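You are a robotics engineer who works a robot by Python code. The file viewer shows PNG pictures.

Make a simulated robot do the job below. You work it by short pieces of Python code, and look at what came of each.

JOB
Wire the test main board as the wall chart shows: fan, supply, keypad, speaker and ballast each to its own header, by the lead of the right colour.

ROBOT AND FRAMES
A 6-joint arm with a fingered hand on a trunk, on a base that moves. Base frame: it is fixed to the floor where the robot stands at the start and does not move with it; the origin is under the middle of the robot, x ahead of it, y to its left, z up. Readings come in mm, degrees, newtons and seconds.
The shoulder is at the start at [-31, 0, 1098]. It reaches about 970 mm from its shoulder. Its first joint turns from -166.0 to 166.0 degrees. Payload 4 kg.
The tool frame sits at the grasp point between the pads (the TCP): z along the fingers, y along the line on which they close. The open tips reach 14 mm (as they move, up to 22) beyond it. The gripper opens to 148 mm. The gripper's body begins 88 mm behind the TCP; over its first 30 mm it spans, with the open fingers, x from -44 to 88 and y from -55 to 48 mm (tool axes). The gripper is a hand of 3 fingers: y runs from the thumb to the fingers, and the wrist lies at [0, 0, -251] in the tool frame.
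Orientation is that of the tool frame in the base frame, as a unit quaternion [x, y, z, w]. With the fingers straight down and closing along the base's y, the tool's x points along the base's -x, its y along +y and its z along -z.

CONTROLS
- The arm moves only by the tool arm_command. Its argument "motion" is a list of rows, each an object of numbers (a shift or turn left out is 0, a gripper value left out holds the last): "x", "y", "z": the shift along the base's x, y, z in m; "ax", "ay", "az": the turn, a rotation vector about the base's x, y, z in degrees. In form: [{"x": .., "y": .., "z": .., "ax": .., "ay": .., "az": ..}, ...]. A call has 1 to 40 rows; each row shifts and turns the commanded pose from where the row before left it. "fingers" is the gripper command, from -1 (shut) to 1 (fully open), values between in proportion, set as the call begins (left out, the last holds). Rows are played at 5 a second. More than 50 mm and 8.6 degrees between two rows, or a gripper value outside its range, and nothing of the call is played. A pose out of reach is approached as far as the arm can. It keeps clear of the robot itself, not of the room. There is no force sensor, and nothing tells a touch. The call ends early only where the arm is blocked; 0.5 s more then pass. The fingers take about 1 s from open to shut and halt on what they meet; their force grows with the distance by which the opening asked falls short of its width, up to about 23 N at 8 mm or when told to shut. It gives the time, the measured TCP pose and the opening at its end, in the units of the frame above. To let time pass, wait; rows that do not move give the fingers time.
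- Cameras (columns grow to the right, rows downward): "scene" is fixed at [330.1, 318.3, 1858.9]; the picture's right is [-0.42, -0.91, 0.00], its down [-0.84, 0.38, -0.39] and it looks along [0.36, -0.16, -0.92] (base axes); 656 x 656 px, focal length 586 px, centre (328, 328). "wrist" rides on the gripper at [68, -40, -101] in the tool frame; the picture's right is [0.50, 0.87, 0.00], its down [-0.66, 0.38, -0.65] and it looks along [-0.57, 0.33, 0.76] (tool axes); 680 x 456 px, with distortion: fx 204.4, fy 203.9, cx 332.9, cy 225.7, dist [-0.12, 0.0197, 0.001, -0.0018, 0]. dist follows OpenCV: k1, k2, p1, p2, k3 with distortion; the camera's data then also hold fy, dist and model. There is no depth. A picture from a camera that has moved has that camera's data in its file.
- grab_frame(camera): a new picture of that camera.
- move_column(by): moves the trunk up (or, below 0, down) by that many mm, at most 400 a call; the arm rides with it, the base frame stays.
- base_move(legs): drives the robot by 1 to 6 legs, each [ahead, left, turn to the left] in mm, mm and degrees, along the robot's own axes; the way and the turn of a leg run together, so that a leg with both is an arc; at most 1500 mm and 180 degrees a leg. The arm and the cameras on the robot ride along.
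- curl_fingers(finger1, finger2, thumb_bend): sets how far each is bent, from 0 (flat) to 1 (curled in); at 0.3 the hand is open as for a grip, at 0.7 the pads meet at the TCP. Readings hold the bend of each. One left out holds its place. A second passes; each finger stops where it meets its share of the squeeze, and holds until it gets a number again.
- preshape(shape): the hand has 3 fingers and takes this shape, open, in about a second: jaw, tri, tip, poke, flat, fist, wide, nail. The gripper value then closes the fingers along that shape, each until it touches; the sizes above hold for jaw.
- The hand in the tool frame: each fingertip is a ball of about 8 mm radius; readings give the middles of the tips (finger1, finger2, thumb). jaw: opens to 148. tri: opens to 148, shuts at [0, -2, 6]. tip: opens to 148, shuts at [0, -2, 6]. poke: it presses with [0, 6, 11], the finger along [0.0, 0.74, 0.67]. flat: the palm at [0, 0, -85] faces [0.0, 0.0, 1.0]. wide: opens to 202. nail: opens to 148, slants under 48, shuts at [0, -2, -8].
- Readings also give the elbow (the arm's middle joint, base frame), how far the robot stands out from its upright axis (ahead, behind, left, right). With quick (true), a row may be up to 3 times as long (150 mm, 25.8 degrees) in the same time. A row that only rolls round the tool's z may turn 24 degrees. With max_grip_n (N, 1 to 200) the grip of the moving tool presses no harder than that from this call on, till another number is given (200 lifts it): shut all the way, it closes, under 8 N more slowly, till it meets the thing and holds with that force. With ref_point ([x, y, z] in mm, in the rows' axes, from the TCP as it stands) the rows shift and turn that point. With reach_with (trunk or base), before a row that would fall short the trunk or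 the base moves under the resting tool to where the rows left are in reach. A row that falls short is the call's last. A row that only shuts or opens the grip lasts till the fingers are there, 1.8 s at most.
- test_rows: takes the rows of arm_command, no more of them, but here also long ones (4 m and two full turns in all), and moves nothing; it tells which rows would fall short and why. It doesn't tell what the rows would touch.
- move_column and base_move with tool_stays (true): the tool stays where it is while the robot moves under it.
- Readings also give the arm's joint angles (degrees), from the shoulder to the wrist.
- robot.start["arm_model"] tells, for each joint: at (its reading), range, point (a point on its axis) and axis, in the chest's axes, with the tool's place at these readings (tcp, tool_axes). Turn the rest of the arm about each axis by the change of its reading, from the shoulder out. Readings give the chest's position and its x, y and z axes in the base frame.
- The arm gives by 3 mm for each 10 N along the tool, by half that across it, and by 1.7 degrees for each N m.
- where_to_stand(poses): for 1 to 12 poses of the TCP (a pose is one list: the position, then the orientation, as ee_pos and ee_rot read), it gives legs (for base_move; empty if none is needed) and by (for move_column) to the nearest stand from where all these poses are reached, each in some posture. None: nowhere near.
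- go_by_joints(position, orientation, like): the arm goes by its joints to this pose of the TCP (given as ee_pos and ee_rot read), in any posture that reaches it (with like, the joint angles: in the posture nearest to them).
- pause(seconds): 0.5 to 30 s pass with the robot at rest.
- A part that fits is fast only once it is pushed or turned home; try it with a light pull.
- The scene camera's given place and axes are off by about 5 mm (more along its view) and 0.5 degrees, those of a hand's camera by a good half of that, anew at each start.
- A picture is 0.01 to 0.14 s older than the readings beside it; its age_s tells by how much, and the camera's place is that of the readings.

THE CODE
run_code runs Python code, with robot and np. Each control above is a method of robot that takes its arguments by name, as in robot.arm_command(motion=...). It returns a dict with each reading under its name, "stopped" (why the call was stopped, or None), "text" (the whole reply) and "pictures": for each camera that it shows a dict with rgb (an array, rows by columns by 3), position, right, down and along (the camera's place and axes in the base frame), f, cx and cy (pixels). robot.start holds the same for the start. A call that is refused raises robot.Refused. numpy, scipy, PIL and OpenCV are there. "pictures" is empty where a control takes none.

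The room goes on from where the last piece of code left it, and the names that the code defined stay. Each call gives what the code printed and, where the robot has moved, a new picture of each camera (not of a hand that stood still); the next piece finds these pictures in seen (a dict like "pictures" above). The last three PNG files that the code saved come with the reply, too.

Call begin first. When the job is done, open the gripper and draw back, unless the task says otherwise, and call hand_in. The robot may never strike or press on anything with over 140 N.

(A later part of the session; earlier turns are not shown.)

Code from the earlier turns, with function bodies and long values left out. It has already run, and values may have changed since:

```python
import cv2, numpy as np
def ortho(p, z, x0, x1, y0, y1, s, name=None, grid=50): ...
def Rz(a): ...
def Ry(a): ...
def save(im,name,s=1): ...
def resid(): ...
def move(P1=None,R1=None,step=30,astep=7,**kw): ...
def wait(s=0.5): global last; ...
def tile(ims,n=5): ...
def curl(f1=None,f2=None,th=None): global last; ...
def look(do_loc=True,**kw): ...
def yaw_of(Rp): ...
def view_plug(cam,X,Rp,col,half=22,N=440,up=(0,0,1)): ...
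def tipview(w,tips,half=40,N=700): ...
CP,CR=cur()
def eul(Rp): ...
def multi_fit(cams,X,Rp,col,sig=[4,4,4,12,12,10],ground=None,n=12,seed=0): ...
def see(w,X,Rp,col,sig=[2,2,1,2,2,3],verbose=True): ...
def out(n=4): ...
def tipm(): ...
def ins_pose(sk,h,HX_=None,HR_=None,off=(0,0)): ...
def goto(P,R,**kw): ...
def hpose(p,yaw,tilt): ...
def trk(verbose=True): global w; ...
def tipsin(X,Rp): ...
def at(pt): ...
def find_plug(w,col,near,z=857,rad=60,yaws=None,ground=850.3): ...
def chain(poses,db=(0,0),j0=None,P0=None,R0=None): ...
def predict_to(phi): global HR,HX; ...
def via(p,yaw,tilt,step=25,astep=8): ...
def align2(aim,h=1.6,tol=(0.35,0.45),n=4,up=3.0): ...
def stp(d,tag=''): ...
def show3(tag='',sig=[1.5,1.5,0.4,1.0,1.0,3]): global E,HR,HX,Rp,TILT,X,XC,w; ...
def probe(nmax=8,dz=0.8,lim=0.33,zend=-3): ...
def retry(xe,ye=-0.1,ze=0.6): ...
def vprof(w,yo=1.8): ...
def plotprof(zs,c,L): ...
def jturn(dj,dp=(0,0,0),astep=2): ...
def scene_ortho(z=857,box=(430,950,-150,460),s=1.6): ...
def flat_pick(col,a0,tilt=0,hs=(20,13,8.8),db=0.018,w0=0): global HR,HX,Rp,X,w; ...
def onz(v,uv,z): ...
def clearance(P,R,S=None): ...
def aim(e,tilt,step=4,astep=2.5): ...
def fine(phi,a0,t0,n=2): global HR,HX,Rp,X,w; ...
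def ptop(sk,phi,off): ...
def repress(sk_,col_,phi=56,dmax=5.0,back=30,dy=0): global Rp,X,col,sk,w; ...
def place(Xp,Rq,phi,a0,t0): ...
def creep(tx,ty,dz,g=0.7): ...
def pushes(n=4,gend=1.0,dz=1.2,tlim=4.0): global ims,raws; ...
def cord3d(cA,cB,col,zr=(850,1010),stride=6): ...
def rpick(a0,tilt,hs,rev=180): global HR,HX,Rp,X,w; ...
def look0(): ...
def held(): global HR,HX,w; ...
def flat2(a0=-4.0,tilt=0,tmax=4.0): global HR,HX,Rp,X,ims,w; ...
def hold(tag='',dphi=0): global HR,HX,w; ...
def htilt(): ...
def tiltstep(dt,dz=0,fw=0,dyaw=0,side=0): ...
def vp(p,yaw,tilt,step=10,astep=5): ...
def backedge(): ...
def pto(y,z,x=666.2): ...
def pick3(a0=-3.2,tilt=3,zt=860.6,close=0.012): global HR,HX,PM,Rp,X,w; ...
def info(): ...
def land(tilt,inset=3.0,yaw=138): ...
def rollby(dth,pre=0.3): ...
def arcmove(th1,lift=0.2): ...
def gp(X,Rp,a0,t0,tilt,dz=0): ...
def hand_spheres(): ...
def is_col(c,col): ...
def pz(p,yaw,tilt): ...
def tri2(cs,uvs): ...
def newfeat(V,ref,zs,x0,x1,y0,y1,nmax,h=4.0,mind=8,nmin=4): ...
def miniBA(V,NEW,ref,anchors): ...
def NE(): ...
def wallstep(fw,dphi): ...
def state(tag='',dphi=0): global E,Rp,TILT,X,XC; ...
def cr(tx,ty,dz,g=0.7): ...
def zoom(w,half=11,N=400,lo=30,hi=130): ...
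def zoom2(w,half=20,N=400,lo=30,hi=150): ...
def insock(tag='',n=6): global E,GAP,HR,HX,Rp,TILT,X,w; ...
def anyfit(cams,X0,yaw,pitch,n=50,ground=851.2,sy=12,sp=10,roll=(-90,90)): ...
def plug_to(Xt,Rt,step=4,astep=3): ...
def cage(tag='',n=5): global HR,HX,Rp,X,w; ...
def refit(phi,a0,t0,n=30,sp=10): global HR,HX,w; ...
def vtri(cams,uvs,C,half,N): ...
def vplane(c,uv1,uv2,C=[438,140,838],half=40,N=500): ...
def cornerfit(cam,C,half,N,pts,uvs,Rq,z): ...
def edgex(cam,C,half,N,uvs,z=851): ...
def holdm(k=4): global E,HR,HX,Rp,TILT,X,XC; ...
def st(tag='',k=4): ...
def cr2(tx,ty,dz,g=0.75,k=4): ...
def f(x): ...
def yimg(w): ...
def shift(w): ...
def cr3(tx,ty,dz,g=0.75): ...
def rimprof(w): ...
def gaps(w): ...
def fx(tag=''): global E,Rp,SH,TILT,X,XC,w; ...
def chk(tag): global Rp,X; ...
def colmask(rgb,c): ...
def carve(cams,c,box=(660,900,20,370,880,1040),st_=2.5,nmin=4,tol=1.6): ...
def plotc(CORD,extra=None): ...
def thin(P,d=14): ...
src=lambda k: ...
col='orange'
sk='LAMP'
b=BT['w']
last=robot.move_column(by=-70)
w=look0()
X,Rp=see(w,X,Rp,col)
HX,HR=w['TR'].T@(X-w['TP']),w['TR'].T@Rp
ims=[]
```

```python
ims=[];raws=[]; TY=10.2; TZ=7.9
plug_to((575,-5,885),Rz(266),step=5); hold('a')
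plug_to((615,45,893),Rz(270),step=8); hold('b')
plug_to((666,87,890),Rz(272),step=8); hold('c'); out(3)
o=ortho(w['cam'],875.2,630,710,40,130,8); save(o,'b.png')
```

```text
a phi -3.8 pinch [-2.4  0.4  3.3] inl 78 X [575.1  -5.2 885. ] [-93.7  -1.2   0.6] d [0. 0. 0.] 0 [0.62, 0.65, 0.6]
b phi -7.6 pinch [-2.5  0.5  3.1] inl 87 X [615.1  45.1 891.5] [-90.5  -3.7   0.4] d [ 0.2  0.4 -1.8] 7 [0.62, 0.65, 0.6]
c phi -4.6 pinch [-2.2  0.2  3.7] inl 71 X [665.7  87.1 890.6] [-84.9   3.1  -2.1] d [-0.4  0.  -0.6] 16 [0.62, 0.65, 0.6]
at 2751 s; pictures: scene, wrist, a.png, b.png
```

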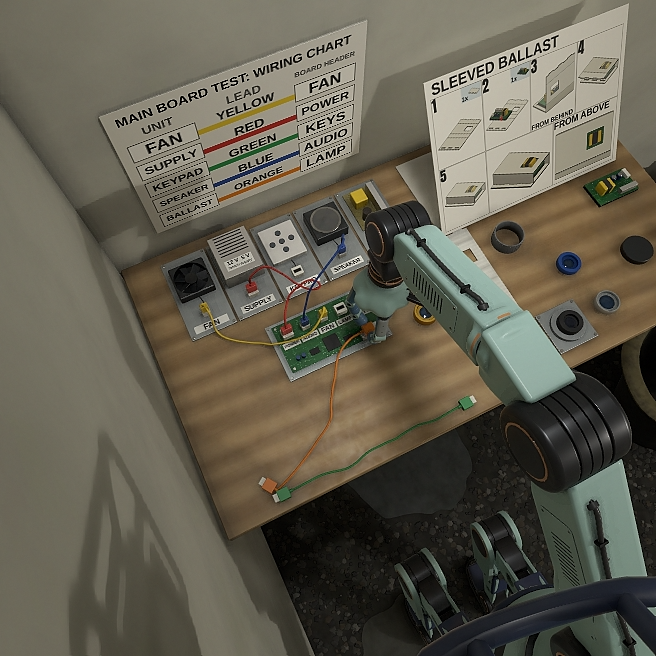

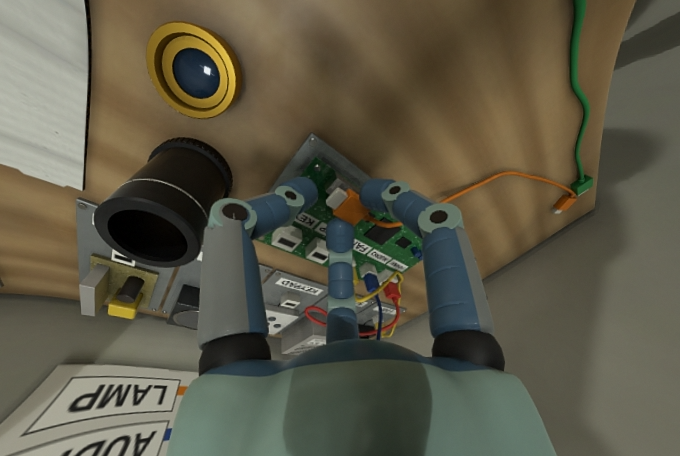

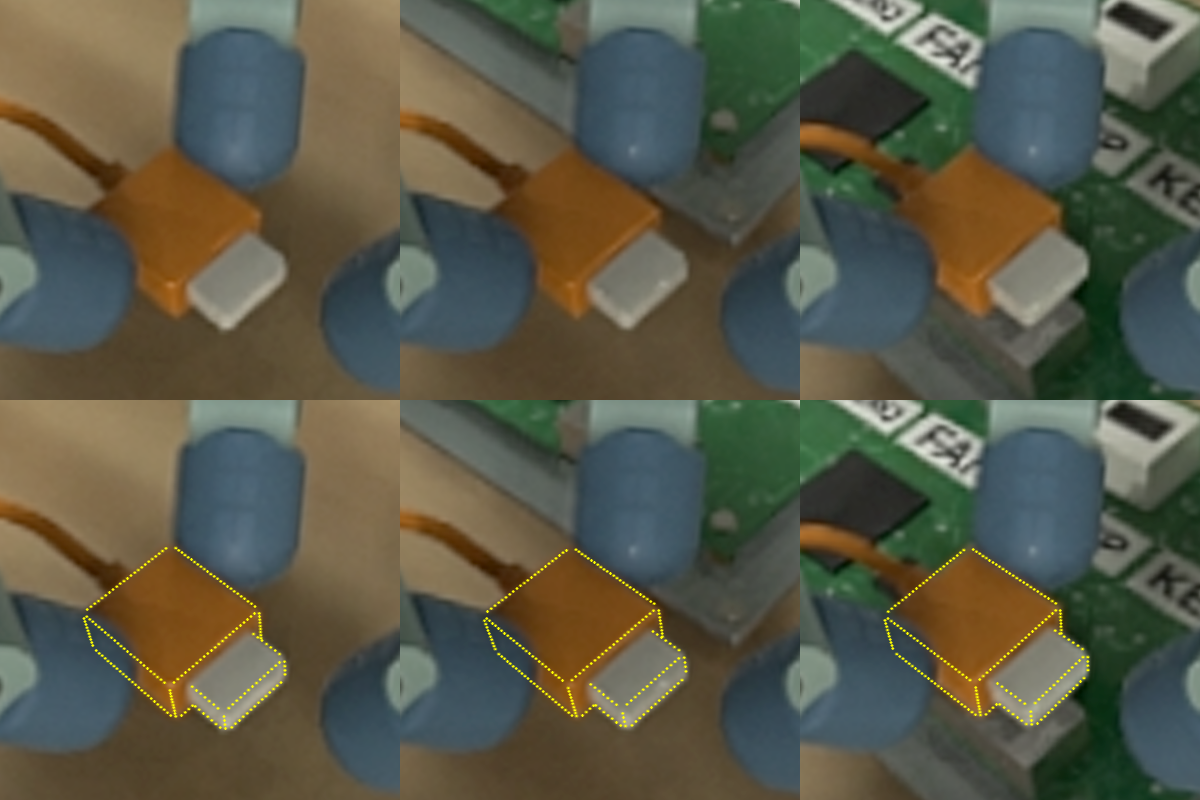

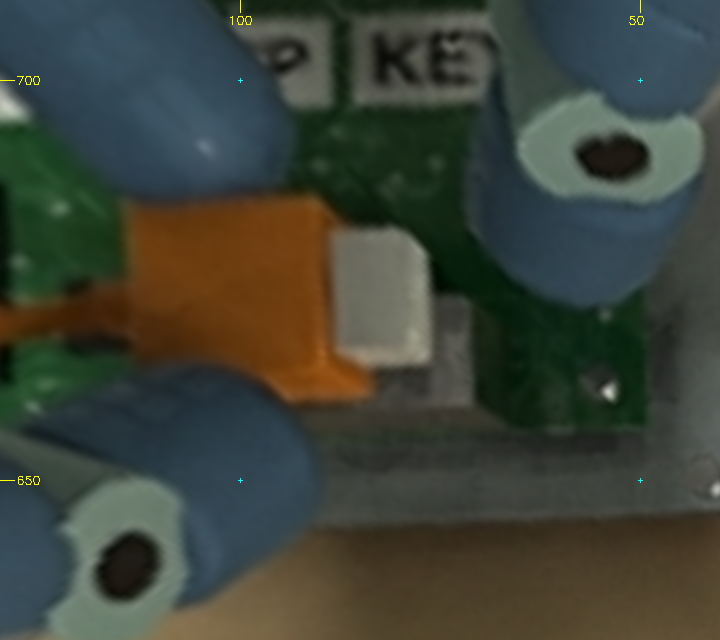

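```python
ims=[];raws=[]
plug_to((666,74,889),Rz(273),step=4); plug_to((666.3,85,883.5),Rz(273),step=3); hold('a')
plug_to((666.3,85,880.6),Rz(273),step=2); hold('b')
move(CP+[0,0,-1.0]); wait(); hold('c'); out(3)
```

```text
a phi -4.8 pinch [-2.4  0.4  3.2] inl 78 X [666.8  71.4 883.1] [-90.1  -3.1   1.9] d [ 0.  -0.4  0.2] 19 [0.62, 0.65, 0.6]
b phi -6.2 pinch [-2.7  1.   3.1] inl 75 X [664.8  84.6 881.2] [-86.8  -1.5  -2.3] d [-1.5 -0.5  0.5] 21 [0.62, 0.65, 0.6]
c phi -5.5 pinch [-2.8  0.5  2.1] inl 67 X [665.8  85.4 880.8] [-86.6  -0.8  -2.6] d [-1.   0.3  0.2] 20 [0.62, 0.65, 0.6]
at 2758 s; pictures: scene, wrist, a.png
```

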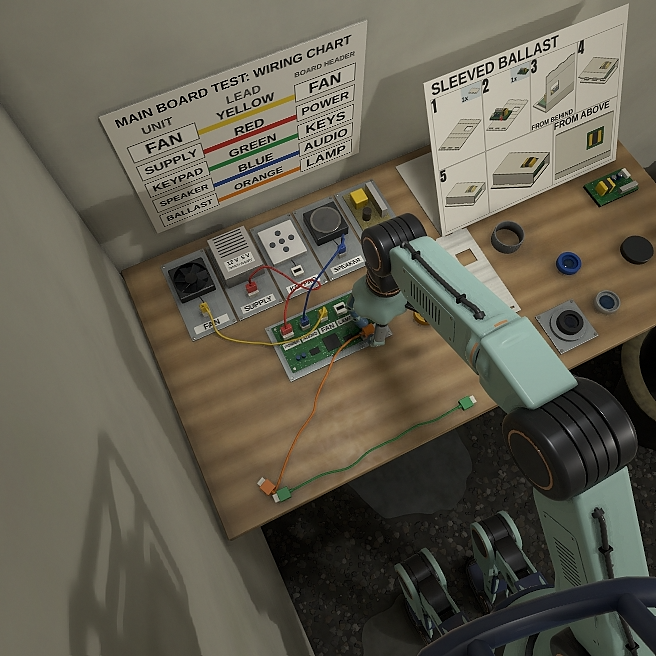

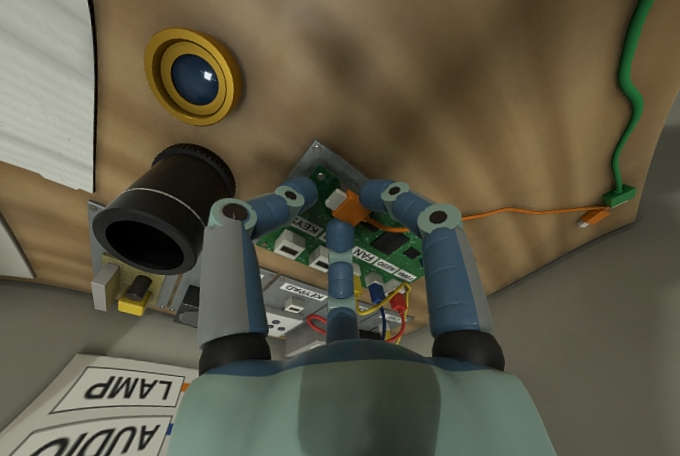

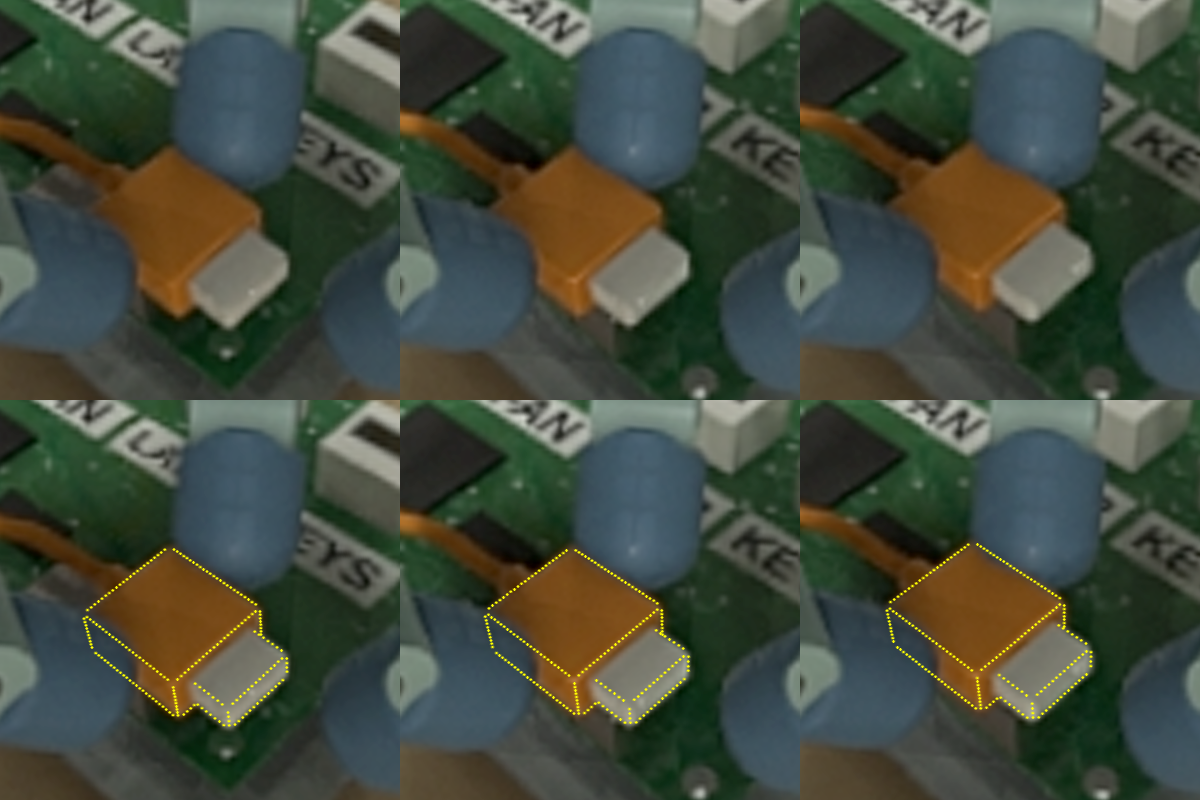

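```python
ims=[]; X,Rp=at(HX),w['TR']@HR
curl(b-0.004,b-0.004,0.6); wait(); w=look(verbose=False); X,Rp=multi_fit(w['cam'],X,Rp,col,sig=[2,2,1,4,4,5],n=6); print(tipsin(X,Rp)); ims.append(view_plug(w['cam'],X,Rp,col,30,400))
curl(0.595,0.595,0.6); wait(); move(CP+[0,0,8],step=3); wait(); w=look(verbose=False); X,Rp=multi_fit(w['cam'],X,Rp,col,sig=[2,2,1,4,4,5],n=6); print(tipsin(X,Rp),last['fingertips']); ims.append(view_plug(w['cam'],X,Rp,col,30,400))
save(np.vstack(ims),'a.png')
```

```text
multi [667.6  84.6 881.4] [-81.9  -2.3  -1.6] (89, 101) lowest 875.9
[[-2.9, -18.0, 2.2], [-4.8, 18.9, 3.3]]
multi [667.6  84.5 881.6] [-82.7  -3.   -1.6] (117, 124) lowest 876.0
[[-5.3, -24.5, 12.0], [-7.8, 24.2, 12.9]] [[24.9, 14.6, 5.8], [-23.8, 13.8, 5.6], [0.5, -26.5, 5.6]]
at 2762 s; pictures: scene, wrist, a.png
```

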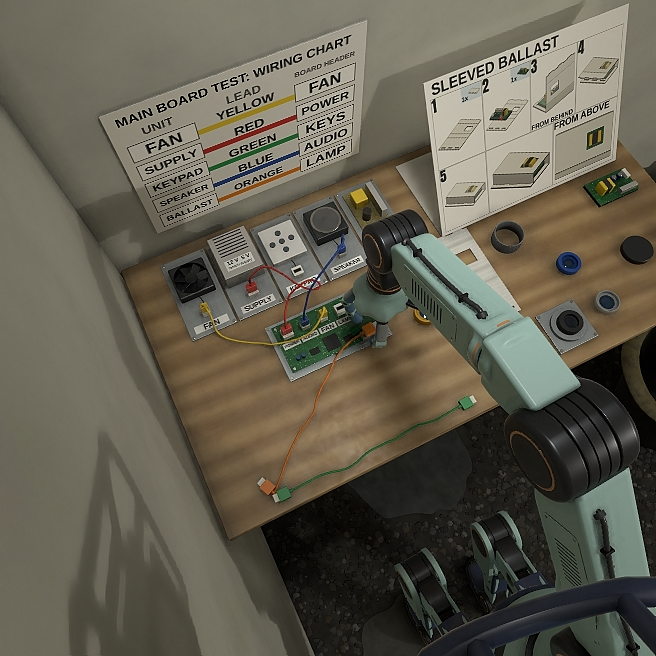

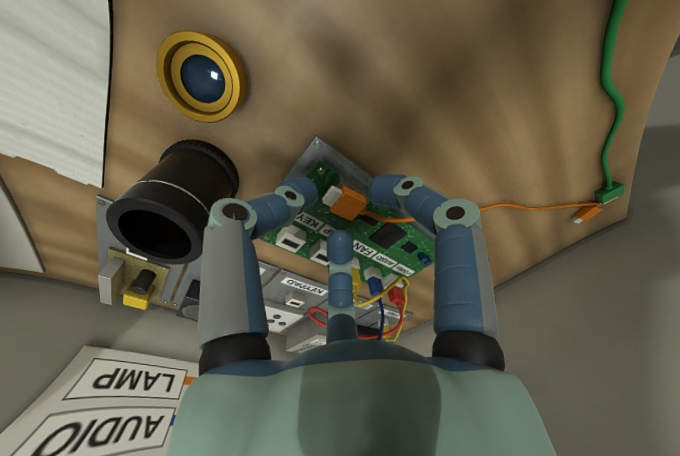

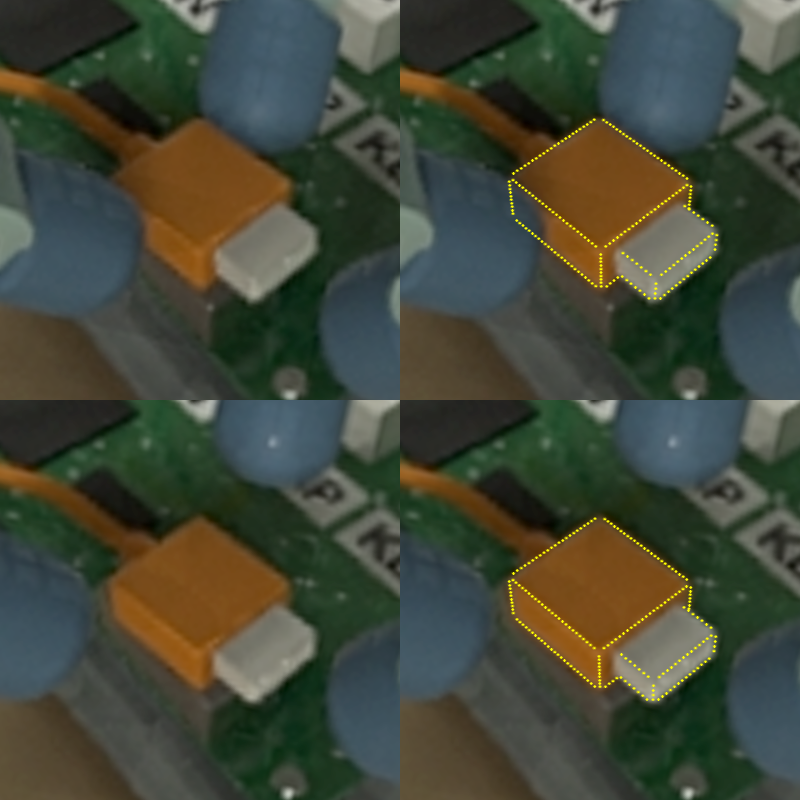

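```python
ims=[]; pc=X+Rp@[-4.5,0,0]; yw=yaw_of(Rp)%360
chain([('t45',hpose(pc+[0,4,8],yw,45)),('t60',hpose(pc+[0,0,2],yw,60))])
via(pc+[0,4,9],yw,40,astep=5); wait(); w=look(verbose=False); X,Rp=see(w,X,Rp,col,sig=[2,2,1,3,4,3]); print(tipsin(X,Rp),w['nf'],w['d'].round(1)); ims.append(tipview(w,[],30,400))
curl(b-0.026,b-0.026,0.6); wait(); pc=X+Rp@[-5.5,0,0]
via(pc+[0,0,5],yaw_of(Rp)%360,58,astep=4,step=4); wait(); w=look(verbose=False); X,Rp=see(w,X,Rp,col,sig=[2,2,1,3,4,3]); print(tipsin(X,Rp),w['nf'],w['d'].round(1)); ims.append(tipview(w,[],30,400))
save(tile(ims,2),'a.png'); save(view_plug(w['cam'],X,Rp,col,30,440),'b.png')
```

```text
t45            [-24.  34.   0.  72. -48.  83. -58.] e0.0 tube 58
t60            [-27.  41.   0.  71. -59.  92. -51.] e0.0 tube 62
  see [667.8  85.8 881.1] [-83.   -3.    1.1] 108 129
[[-7.9, -22.8, 9.6], [-7.8, 25.9, 9.3]] 25 [ 0.1  1.1  0.3  0.  -0.   0.2]
  see [667.2  86.6 881.1] [-82.4  -3.    2.5] 115 132
[[-4.1, -22.2, 7.5], [-4.4, 21.7, 3.3]] 12 [-0.9  0.8  0.8  0.1  0.1  0.1]
at 2768 s; pictures: scene, wrist, a.png, b.png
```

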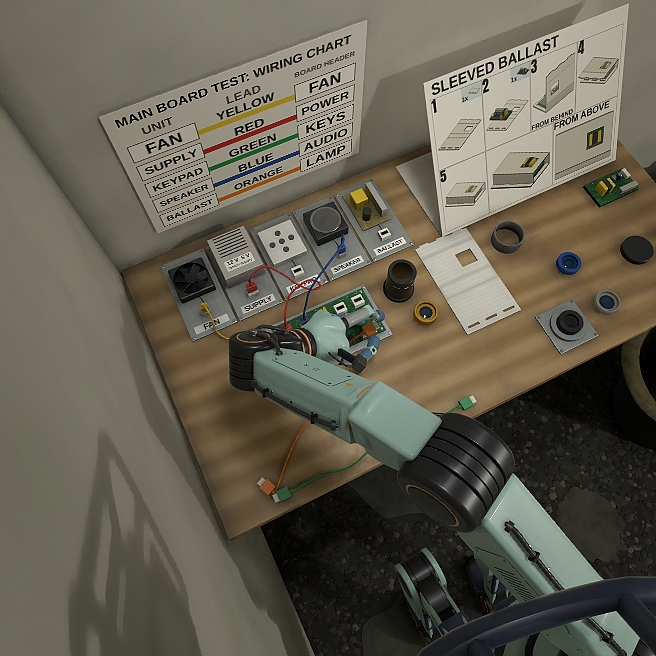

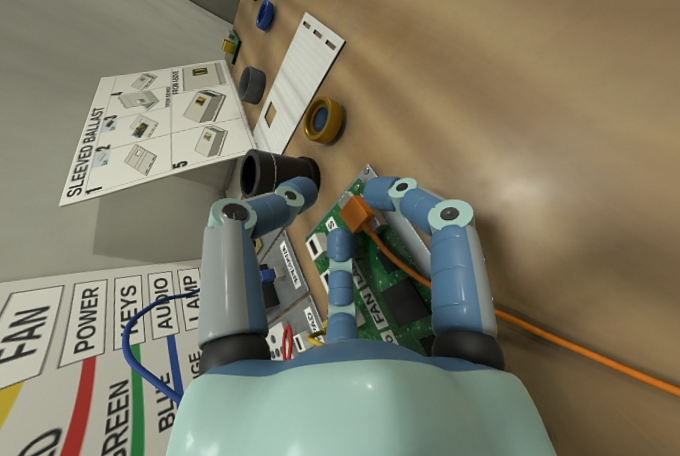

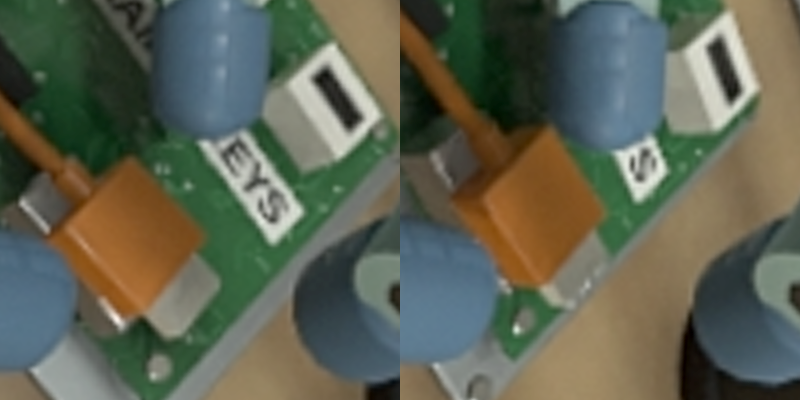

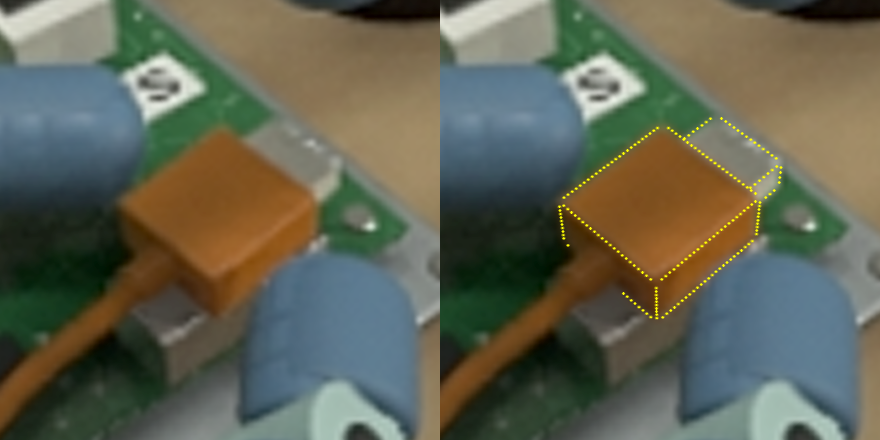

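```python
ims=[]
e=eul(Rp); place(X,Rz(e[0])@Ry(-1.5),59,-6.0,0.5); w=look(verbose=False); X,Rp=see(w,X,Rp,col,sig=[2,2,1,3,3,3]); print(tipsin(X,Rp))
curl(b-0.008,b-0.008,0.6); wait(); w=look(verbose=False); X,Rp=see(w,X,Rp,col,sig=[2,2,1,3,3,3]); print(tipsin(X,Rp),last['fingertips'][:2])
for i in range(2):
    e=eul(Rp); place(X,Rz(e[0])@Ry(-1.5),59,-5.2,-1.6); w=look(verbose=False); X,Rp=see(w,X,Rp,col,sig=[2,2,1,3,3,3]); tp=np.array(tipsin(X,Rp)); print(tp.tolist(),last['fingertips'][:2],resid().round(1))
    if np.abs(tp.mean(0)-[-5.2,0,-1.6]).max()<0.8: break
HX,HR=w['TR'].T@(X-w['TP']),w['TR'].T@Rp
save(view_plug(w['cam'],X,Rp,col,30,440),'b.png')
```

```text
see [667.2  86.5 881.1] [-82.6  -3.    2.2] 126 141
[[-5.4, -21.5, 2.2], [-6.1, 22.4, -1.6]]
  see [667.4  86.4 880.8] [-82.6  -3.2   2.3] 118 132
[[-4.8, -19.8, 2.3], [-5.6, 19.8, -0.2]] [[20.1, 11.1, 6.4], [-19.5, 12.3, 6.4]]
  see [667.6  86.3 880.6] [-82.9  -3.3   2.2] 116 131
[[-4.7, -19.5, 1.2], [-5.6, 20.0, -1.4]] [[20.1, 11.1, 6.4], [-19.5, 12.3, 6.4]] [-0.  -0.2  1.6 -0.  -0.1  0.3]
  see [667.4  86.4 880.9] [-82.1  -3.    2.1] 112 138
[[-5.1, -19.6, -0.6], [-5.1, 20.0, -3.1]] [[20.1, 11.1, 6.4], [-19.5, 12.3, 6.4]] [ 0.1  1.8  0.8 -0.1  0.1  0.3]
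at 2773 s; pictures: scene, wrist, b.png
```

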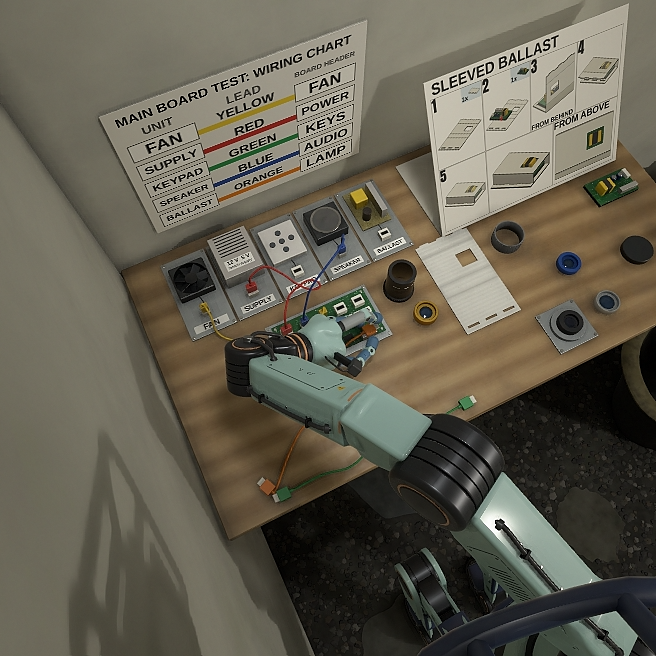

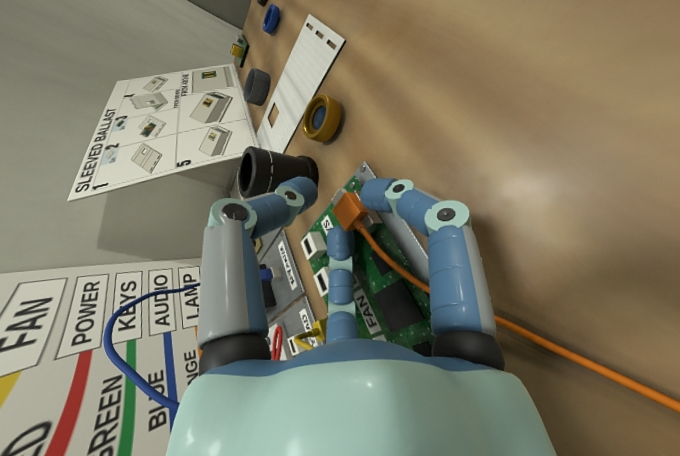

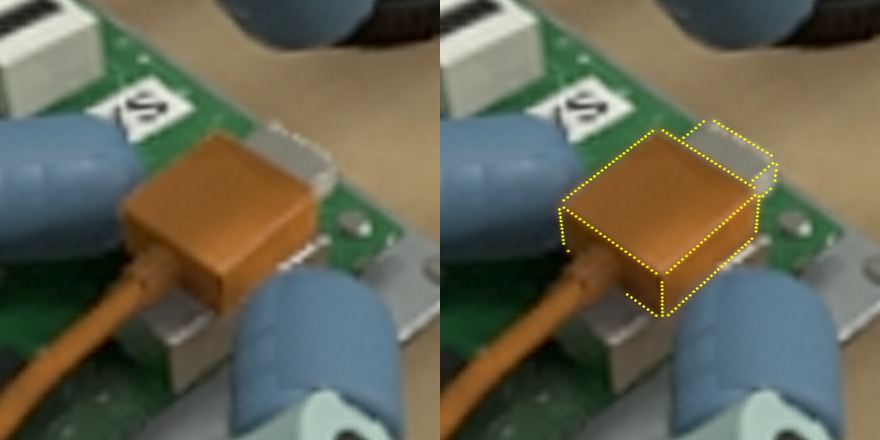

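```python
ims=[];raws=[]
curl(b+0.028,b+0.028,0.6); wait(); HX=HX+[0,-1.2,0]; trk(); print(last['bend'],last['fingertips'][:2])
move(CP+[0,0,12],step=4); wait(); trk(); print(last['bend'],last['fingertips'][:2])
save(tile(ims,2),'b.png'); refit(56,-5,0,n=14,sp=5)
```

```text
X [-0.8  4.8 11.2] phi 52.8 w [-1.   -0.01 -0.04] inl 98 / 109 tips [[-4.8, -15.0, 1.5], [-6.1, 14.6, 1.1]]
[0.65, 0.66, 0.6] [[14.4, 6.7, 7.0], [-15.2, 7.4, 5.1]]
off by [ 0.2  3.1  2.9 -0.1  0.   0.2]
  X [-0.9  5.  11.4] phi 52.8 w [-1.   -0.02 -0.04] inl 99 / 112 tips [[-4.9, -15.2, 1.8], [-6.2, 14.5, 1.3]]
[0.65, 0.66, 0.6] [[14.4, 6.7, 7.0], [-15.2, 7.4, 5.1]]
98 phi 52.8 [[-4.8, -15.1, 1.8], [-6.1, 14.5, 1.3]] [-1.   -0.02 -0.04]
98 phi 52.8 [[-4.9, -15.2, 2.0], [-6.2, 14.4, 1.4]] [-1.   -0.02 -0.04]
99 phi 52.8 [[-4.9, -15.1, 1.8], [-6.1, 14.5, 1.2]] [-1.   -0.02 -0.04]
100 phi 52.8 [[-4.9, -15.2, 2.0], [-6.2, 14.4, 1.4]] [-1.   -0.02 -0.04]
at 2776 s; pictures: scene, wrist, b.png, a.png
```

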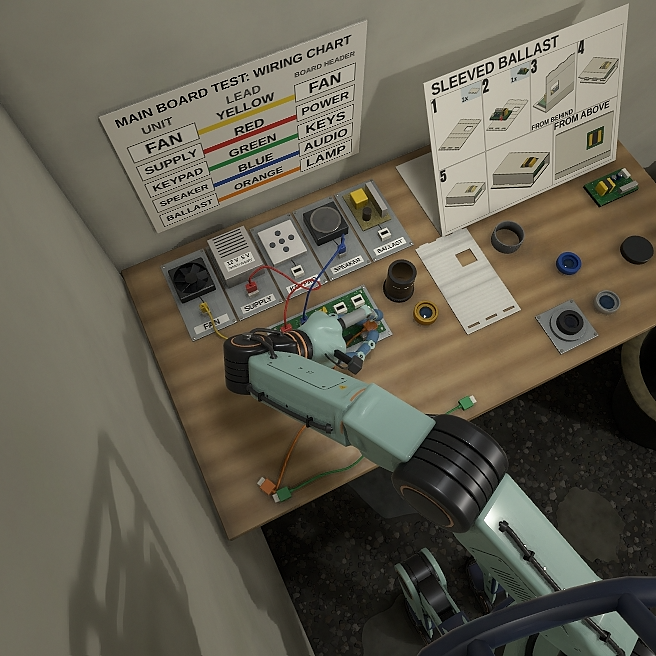

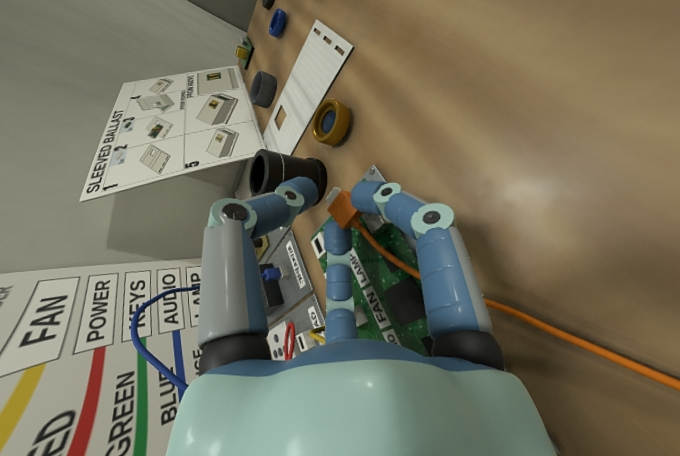

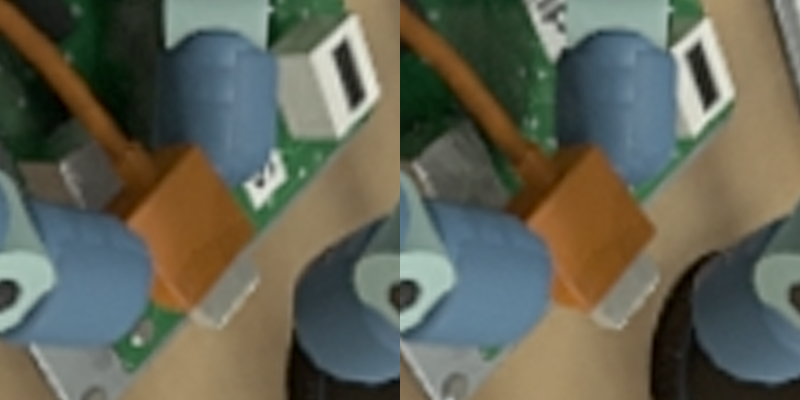

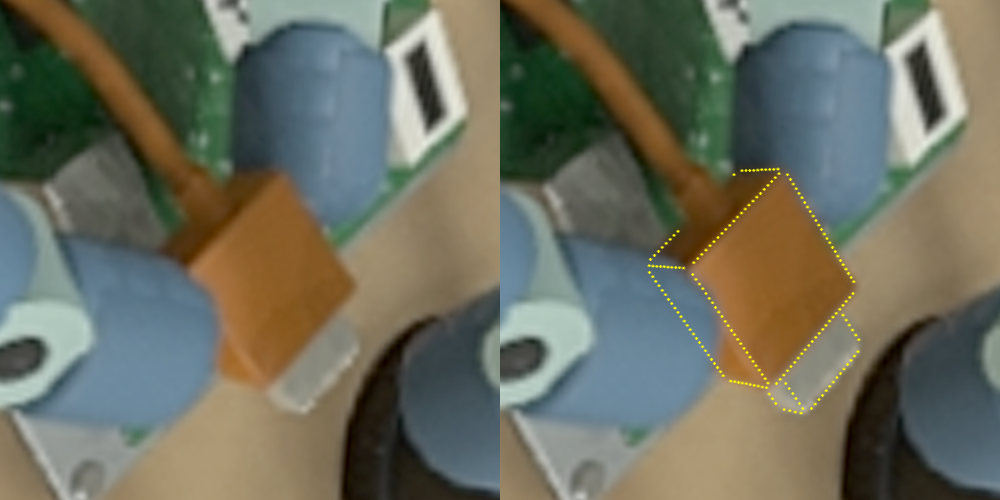

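```python
ims=[];raws=[]; TY=7.0; TZ=6.0; Wv=[]
W=[((662,100,935),278,45),((660,105,950),262,15),((655,105,950),235,-10),((660,105,945),205,-25),((680,108,935),185,-36)]
chain([(str(i),hpose(*p)) for i,p in enumerate(W)]+[('ins',ins_pose(sk,8)),('in',ins_pose(sk,-4))])
for p in W[:3]: via(*p)
wait(); trk(); Wv.append(w['rgb'])
for p in W[3:]: via(*p)
wait(); trk(); Wv.append(w['rgb']); save(tile(Wv,2),'b.png'); save(tile(ims,2),'a.png')
```

```text
0              [-26.  32.   0.  70. -47.  87. -60.] e0.0 tube 79
1              [-14.  27.   0.  65. -17.  83. -64.] e0.0 tube 83
2              [ -4.  16.   0.  82.   8.  64. -53.] e0.0 tube 88
3              [ -4.   7.   0. 100.  12.  38. -29.] e0.0 tube 81
4              [-10.   6.   0. 109. -16.  18.  18.] e0.0 tube 74
ins            [ -9.  15.   0. 101. -14.  15.  17.] e0.0 tube 46
in             [ -9.  16.   0. 102. -15.  14.  19.] e0.0 tube 40
  X [-0.7  4.9 11.5] phi 52.3 w [-0.99 -0.06 -0.09] inl 94 / 102 tips [[-5.2, -14.7, 2.8], [-5.0, 14.7, 2.1]]
  X [-0.9  4.7 11.5] phi 55.8 w [-1.   -0.02 -0.08] inl 84 / 98 tips [[-5.6, -15.0, 1.9], [-5.1, 14.4, 2.1]]
at 2783 s; pictures: scene, wrist, b.png, a.png
```

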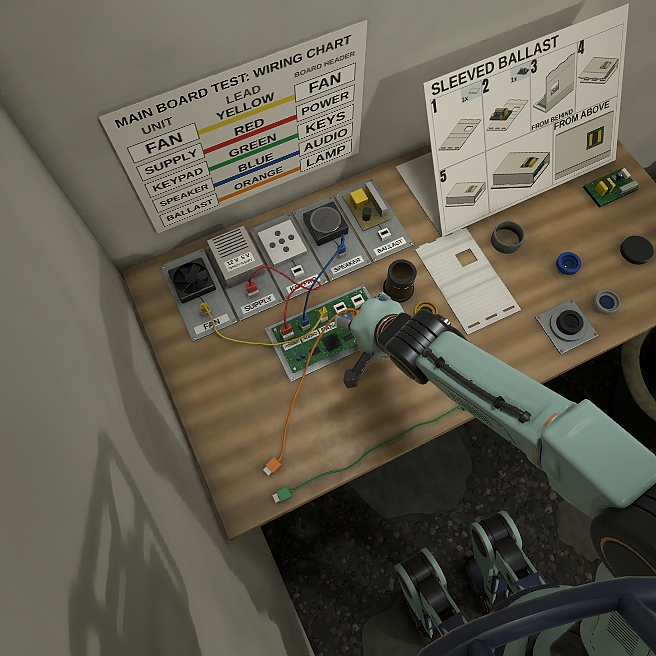

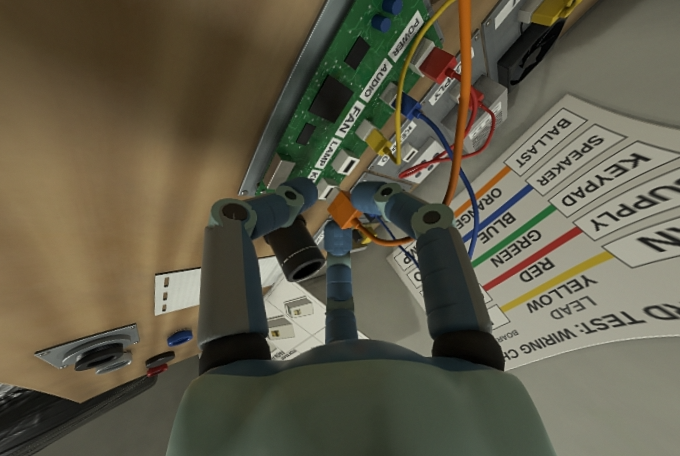

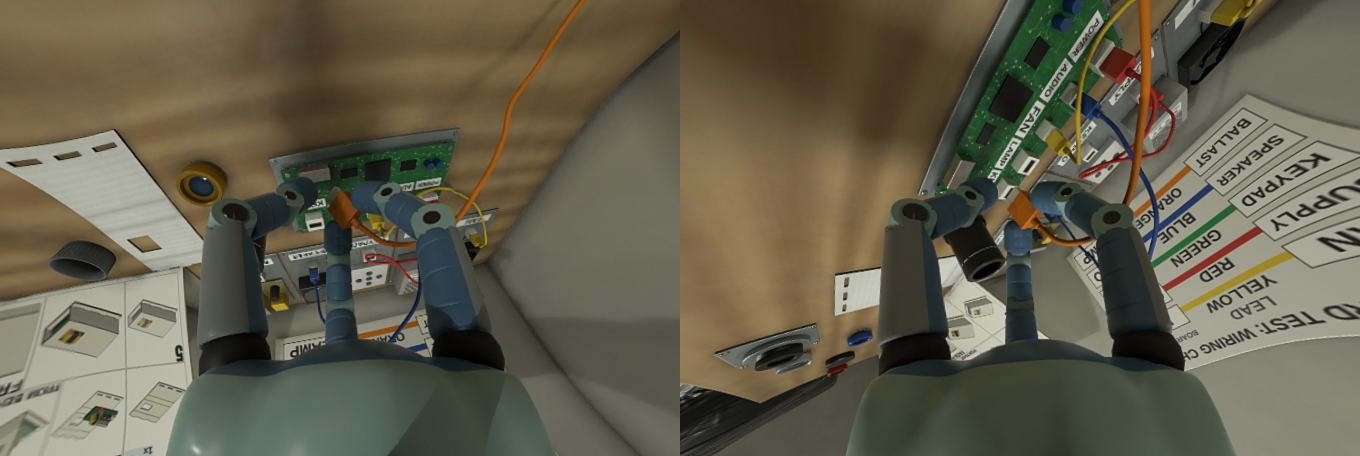

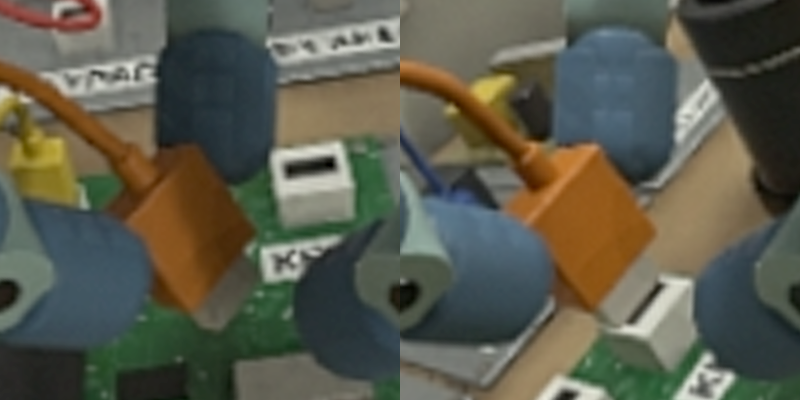

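```python
ims=[];raws=[]
goto(*ins_pose(sk,22,off=(-18,-3)),step=12); wait(); show3('pre')
aim((0,0,10),(0,0,0)); show3('over')
aim((-0.3,0.1,4.5),(0,2,0)); show3('h4')
aim((-0.3,0.1,1.6),(0,3,0),step=2); show3('h1.6')
out(4)
```

```text
pre E [-18.19  -2.48  20.29] ifrim [  7.44 -16.08] tilt [ 0.4 -0.   0.1] tips [[-5.6, -15.1, 1.9], [-5.3, 14.3, 2.2]] inl 86 elev 35 d [-1.3  0.6  0.2]
over E [ 0.72 -0.06  9.95] ifrim [13.21 -6.88] tilt [ 0.2  0.1 -0.3] tips [[-5.6, -15.1, 2.0], [-5.4, 14.3, 2.2]] inl 85 elev 35 d [-0.6  0.6  0.2]
h4 E [-0.57  1.55  4.36] ifrim [ 4.61 -1.3 ] tilt [-0.   1.8 -0.2] tips [[-5.9, -15.5, 1.0], [-5.3, 14.4, 2.2]] inl 88 elev 36 d [-1.   1.9 -0. ]
h1.6 E [0.16 0.42 1.86] ifrim [ 2.27 -0.76] tilt [-0.   3.1 -0.7] tips [[-5.9, -15.4, 1.2], [-5.3, 14.4, 2.1]] inl 97 elev 38 d [-0.6  2.2  0.3]
at 2790 s; pictures: scene, wrist, a.png
```

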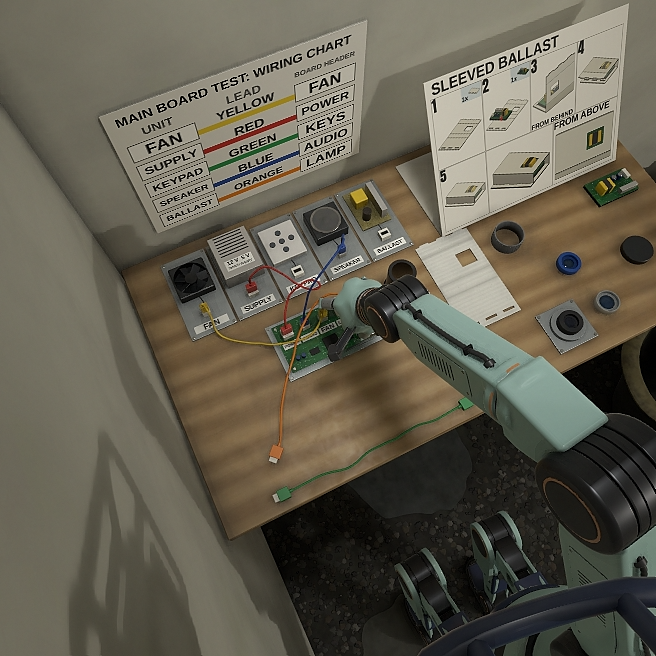

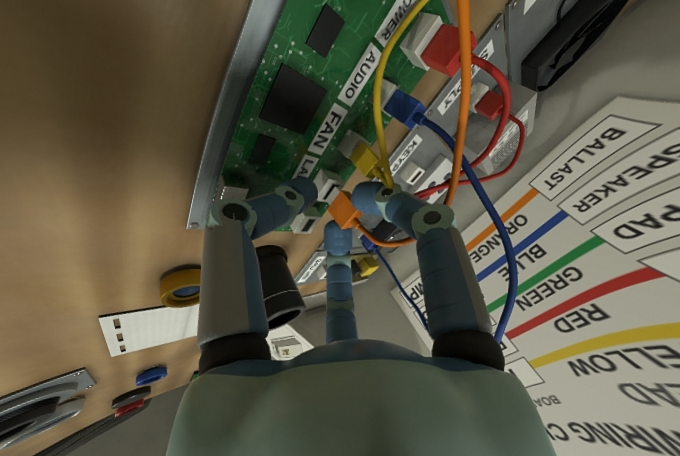

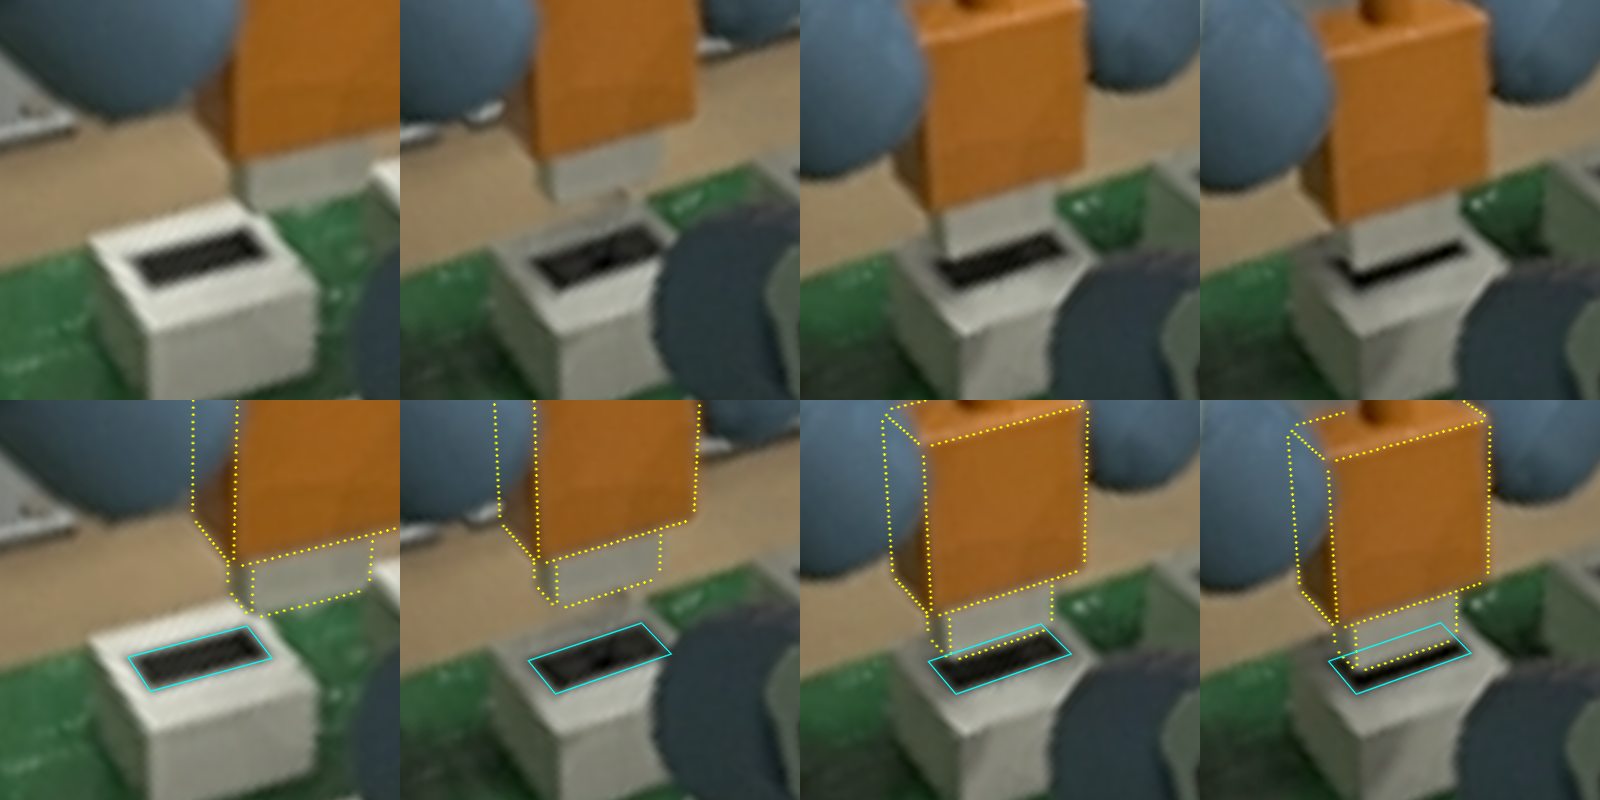

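```python
ims=[];raws=[]
creep(-0.3,0.1,-0.8); creep(-0.3,0.1,-0.7); creep(-0.3,0.1,-0.8,g=0.5); creep(-0.3,0.1,-0.9,g=0.4)
out(4)
```

```text
creep E [-0.62 -0.37  0.89] ifrim [ 0.39 -0.94] tilt [ 0.2  2.8 -0.8] tips [[-5.8, -15.4, 1.3], [-5.3, 14.4, 2.1]] inl 88 elev 38 d [-1.2  1.5  0.1]
creep E [-0.54 -0.4   0.87] ifrim [ 0.45 -0.95] tilt [ 0.2  2.8 -1. ] tips [[-5.8, -15.4, 1.4], [-5.3, 14.4, 2.1]] inl 89 elev 38 d [-1.4  1.2  0.8]
creep E [0.16 0.23 0.2 ] ifrim [0.38 0.11] tilt [ 0.1  1.5 -0.9] tips [[-5.5, -15.2, 1.5], [-5.4, 14.5, 1.9]] inl 76 elev 37 d [-1.5  1.4  0.5]
creep E [ 0.31  0.31 -0.35] ifrim [-0.1   0.53] tilt [ 0.4  1.1 -1.3] tips [[-6.0, -15.7, 0.3], [-5.1, 14.6, 1.9]] inl 78 elev 37 d [-1.5  1.4  0.6]
at 2794 s; pictures: scene, wrist, a.png
```

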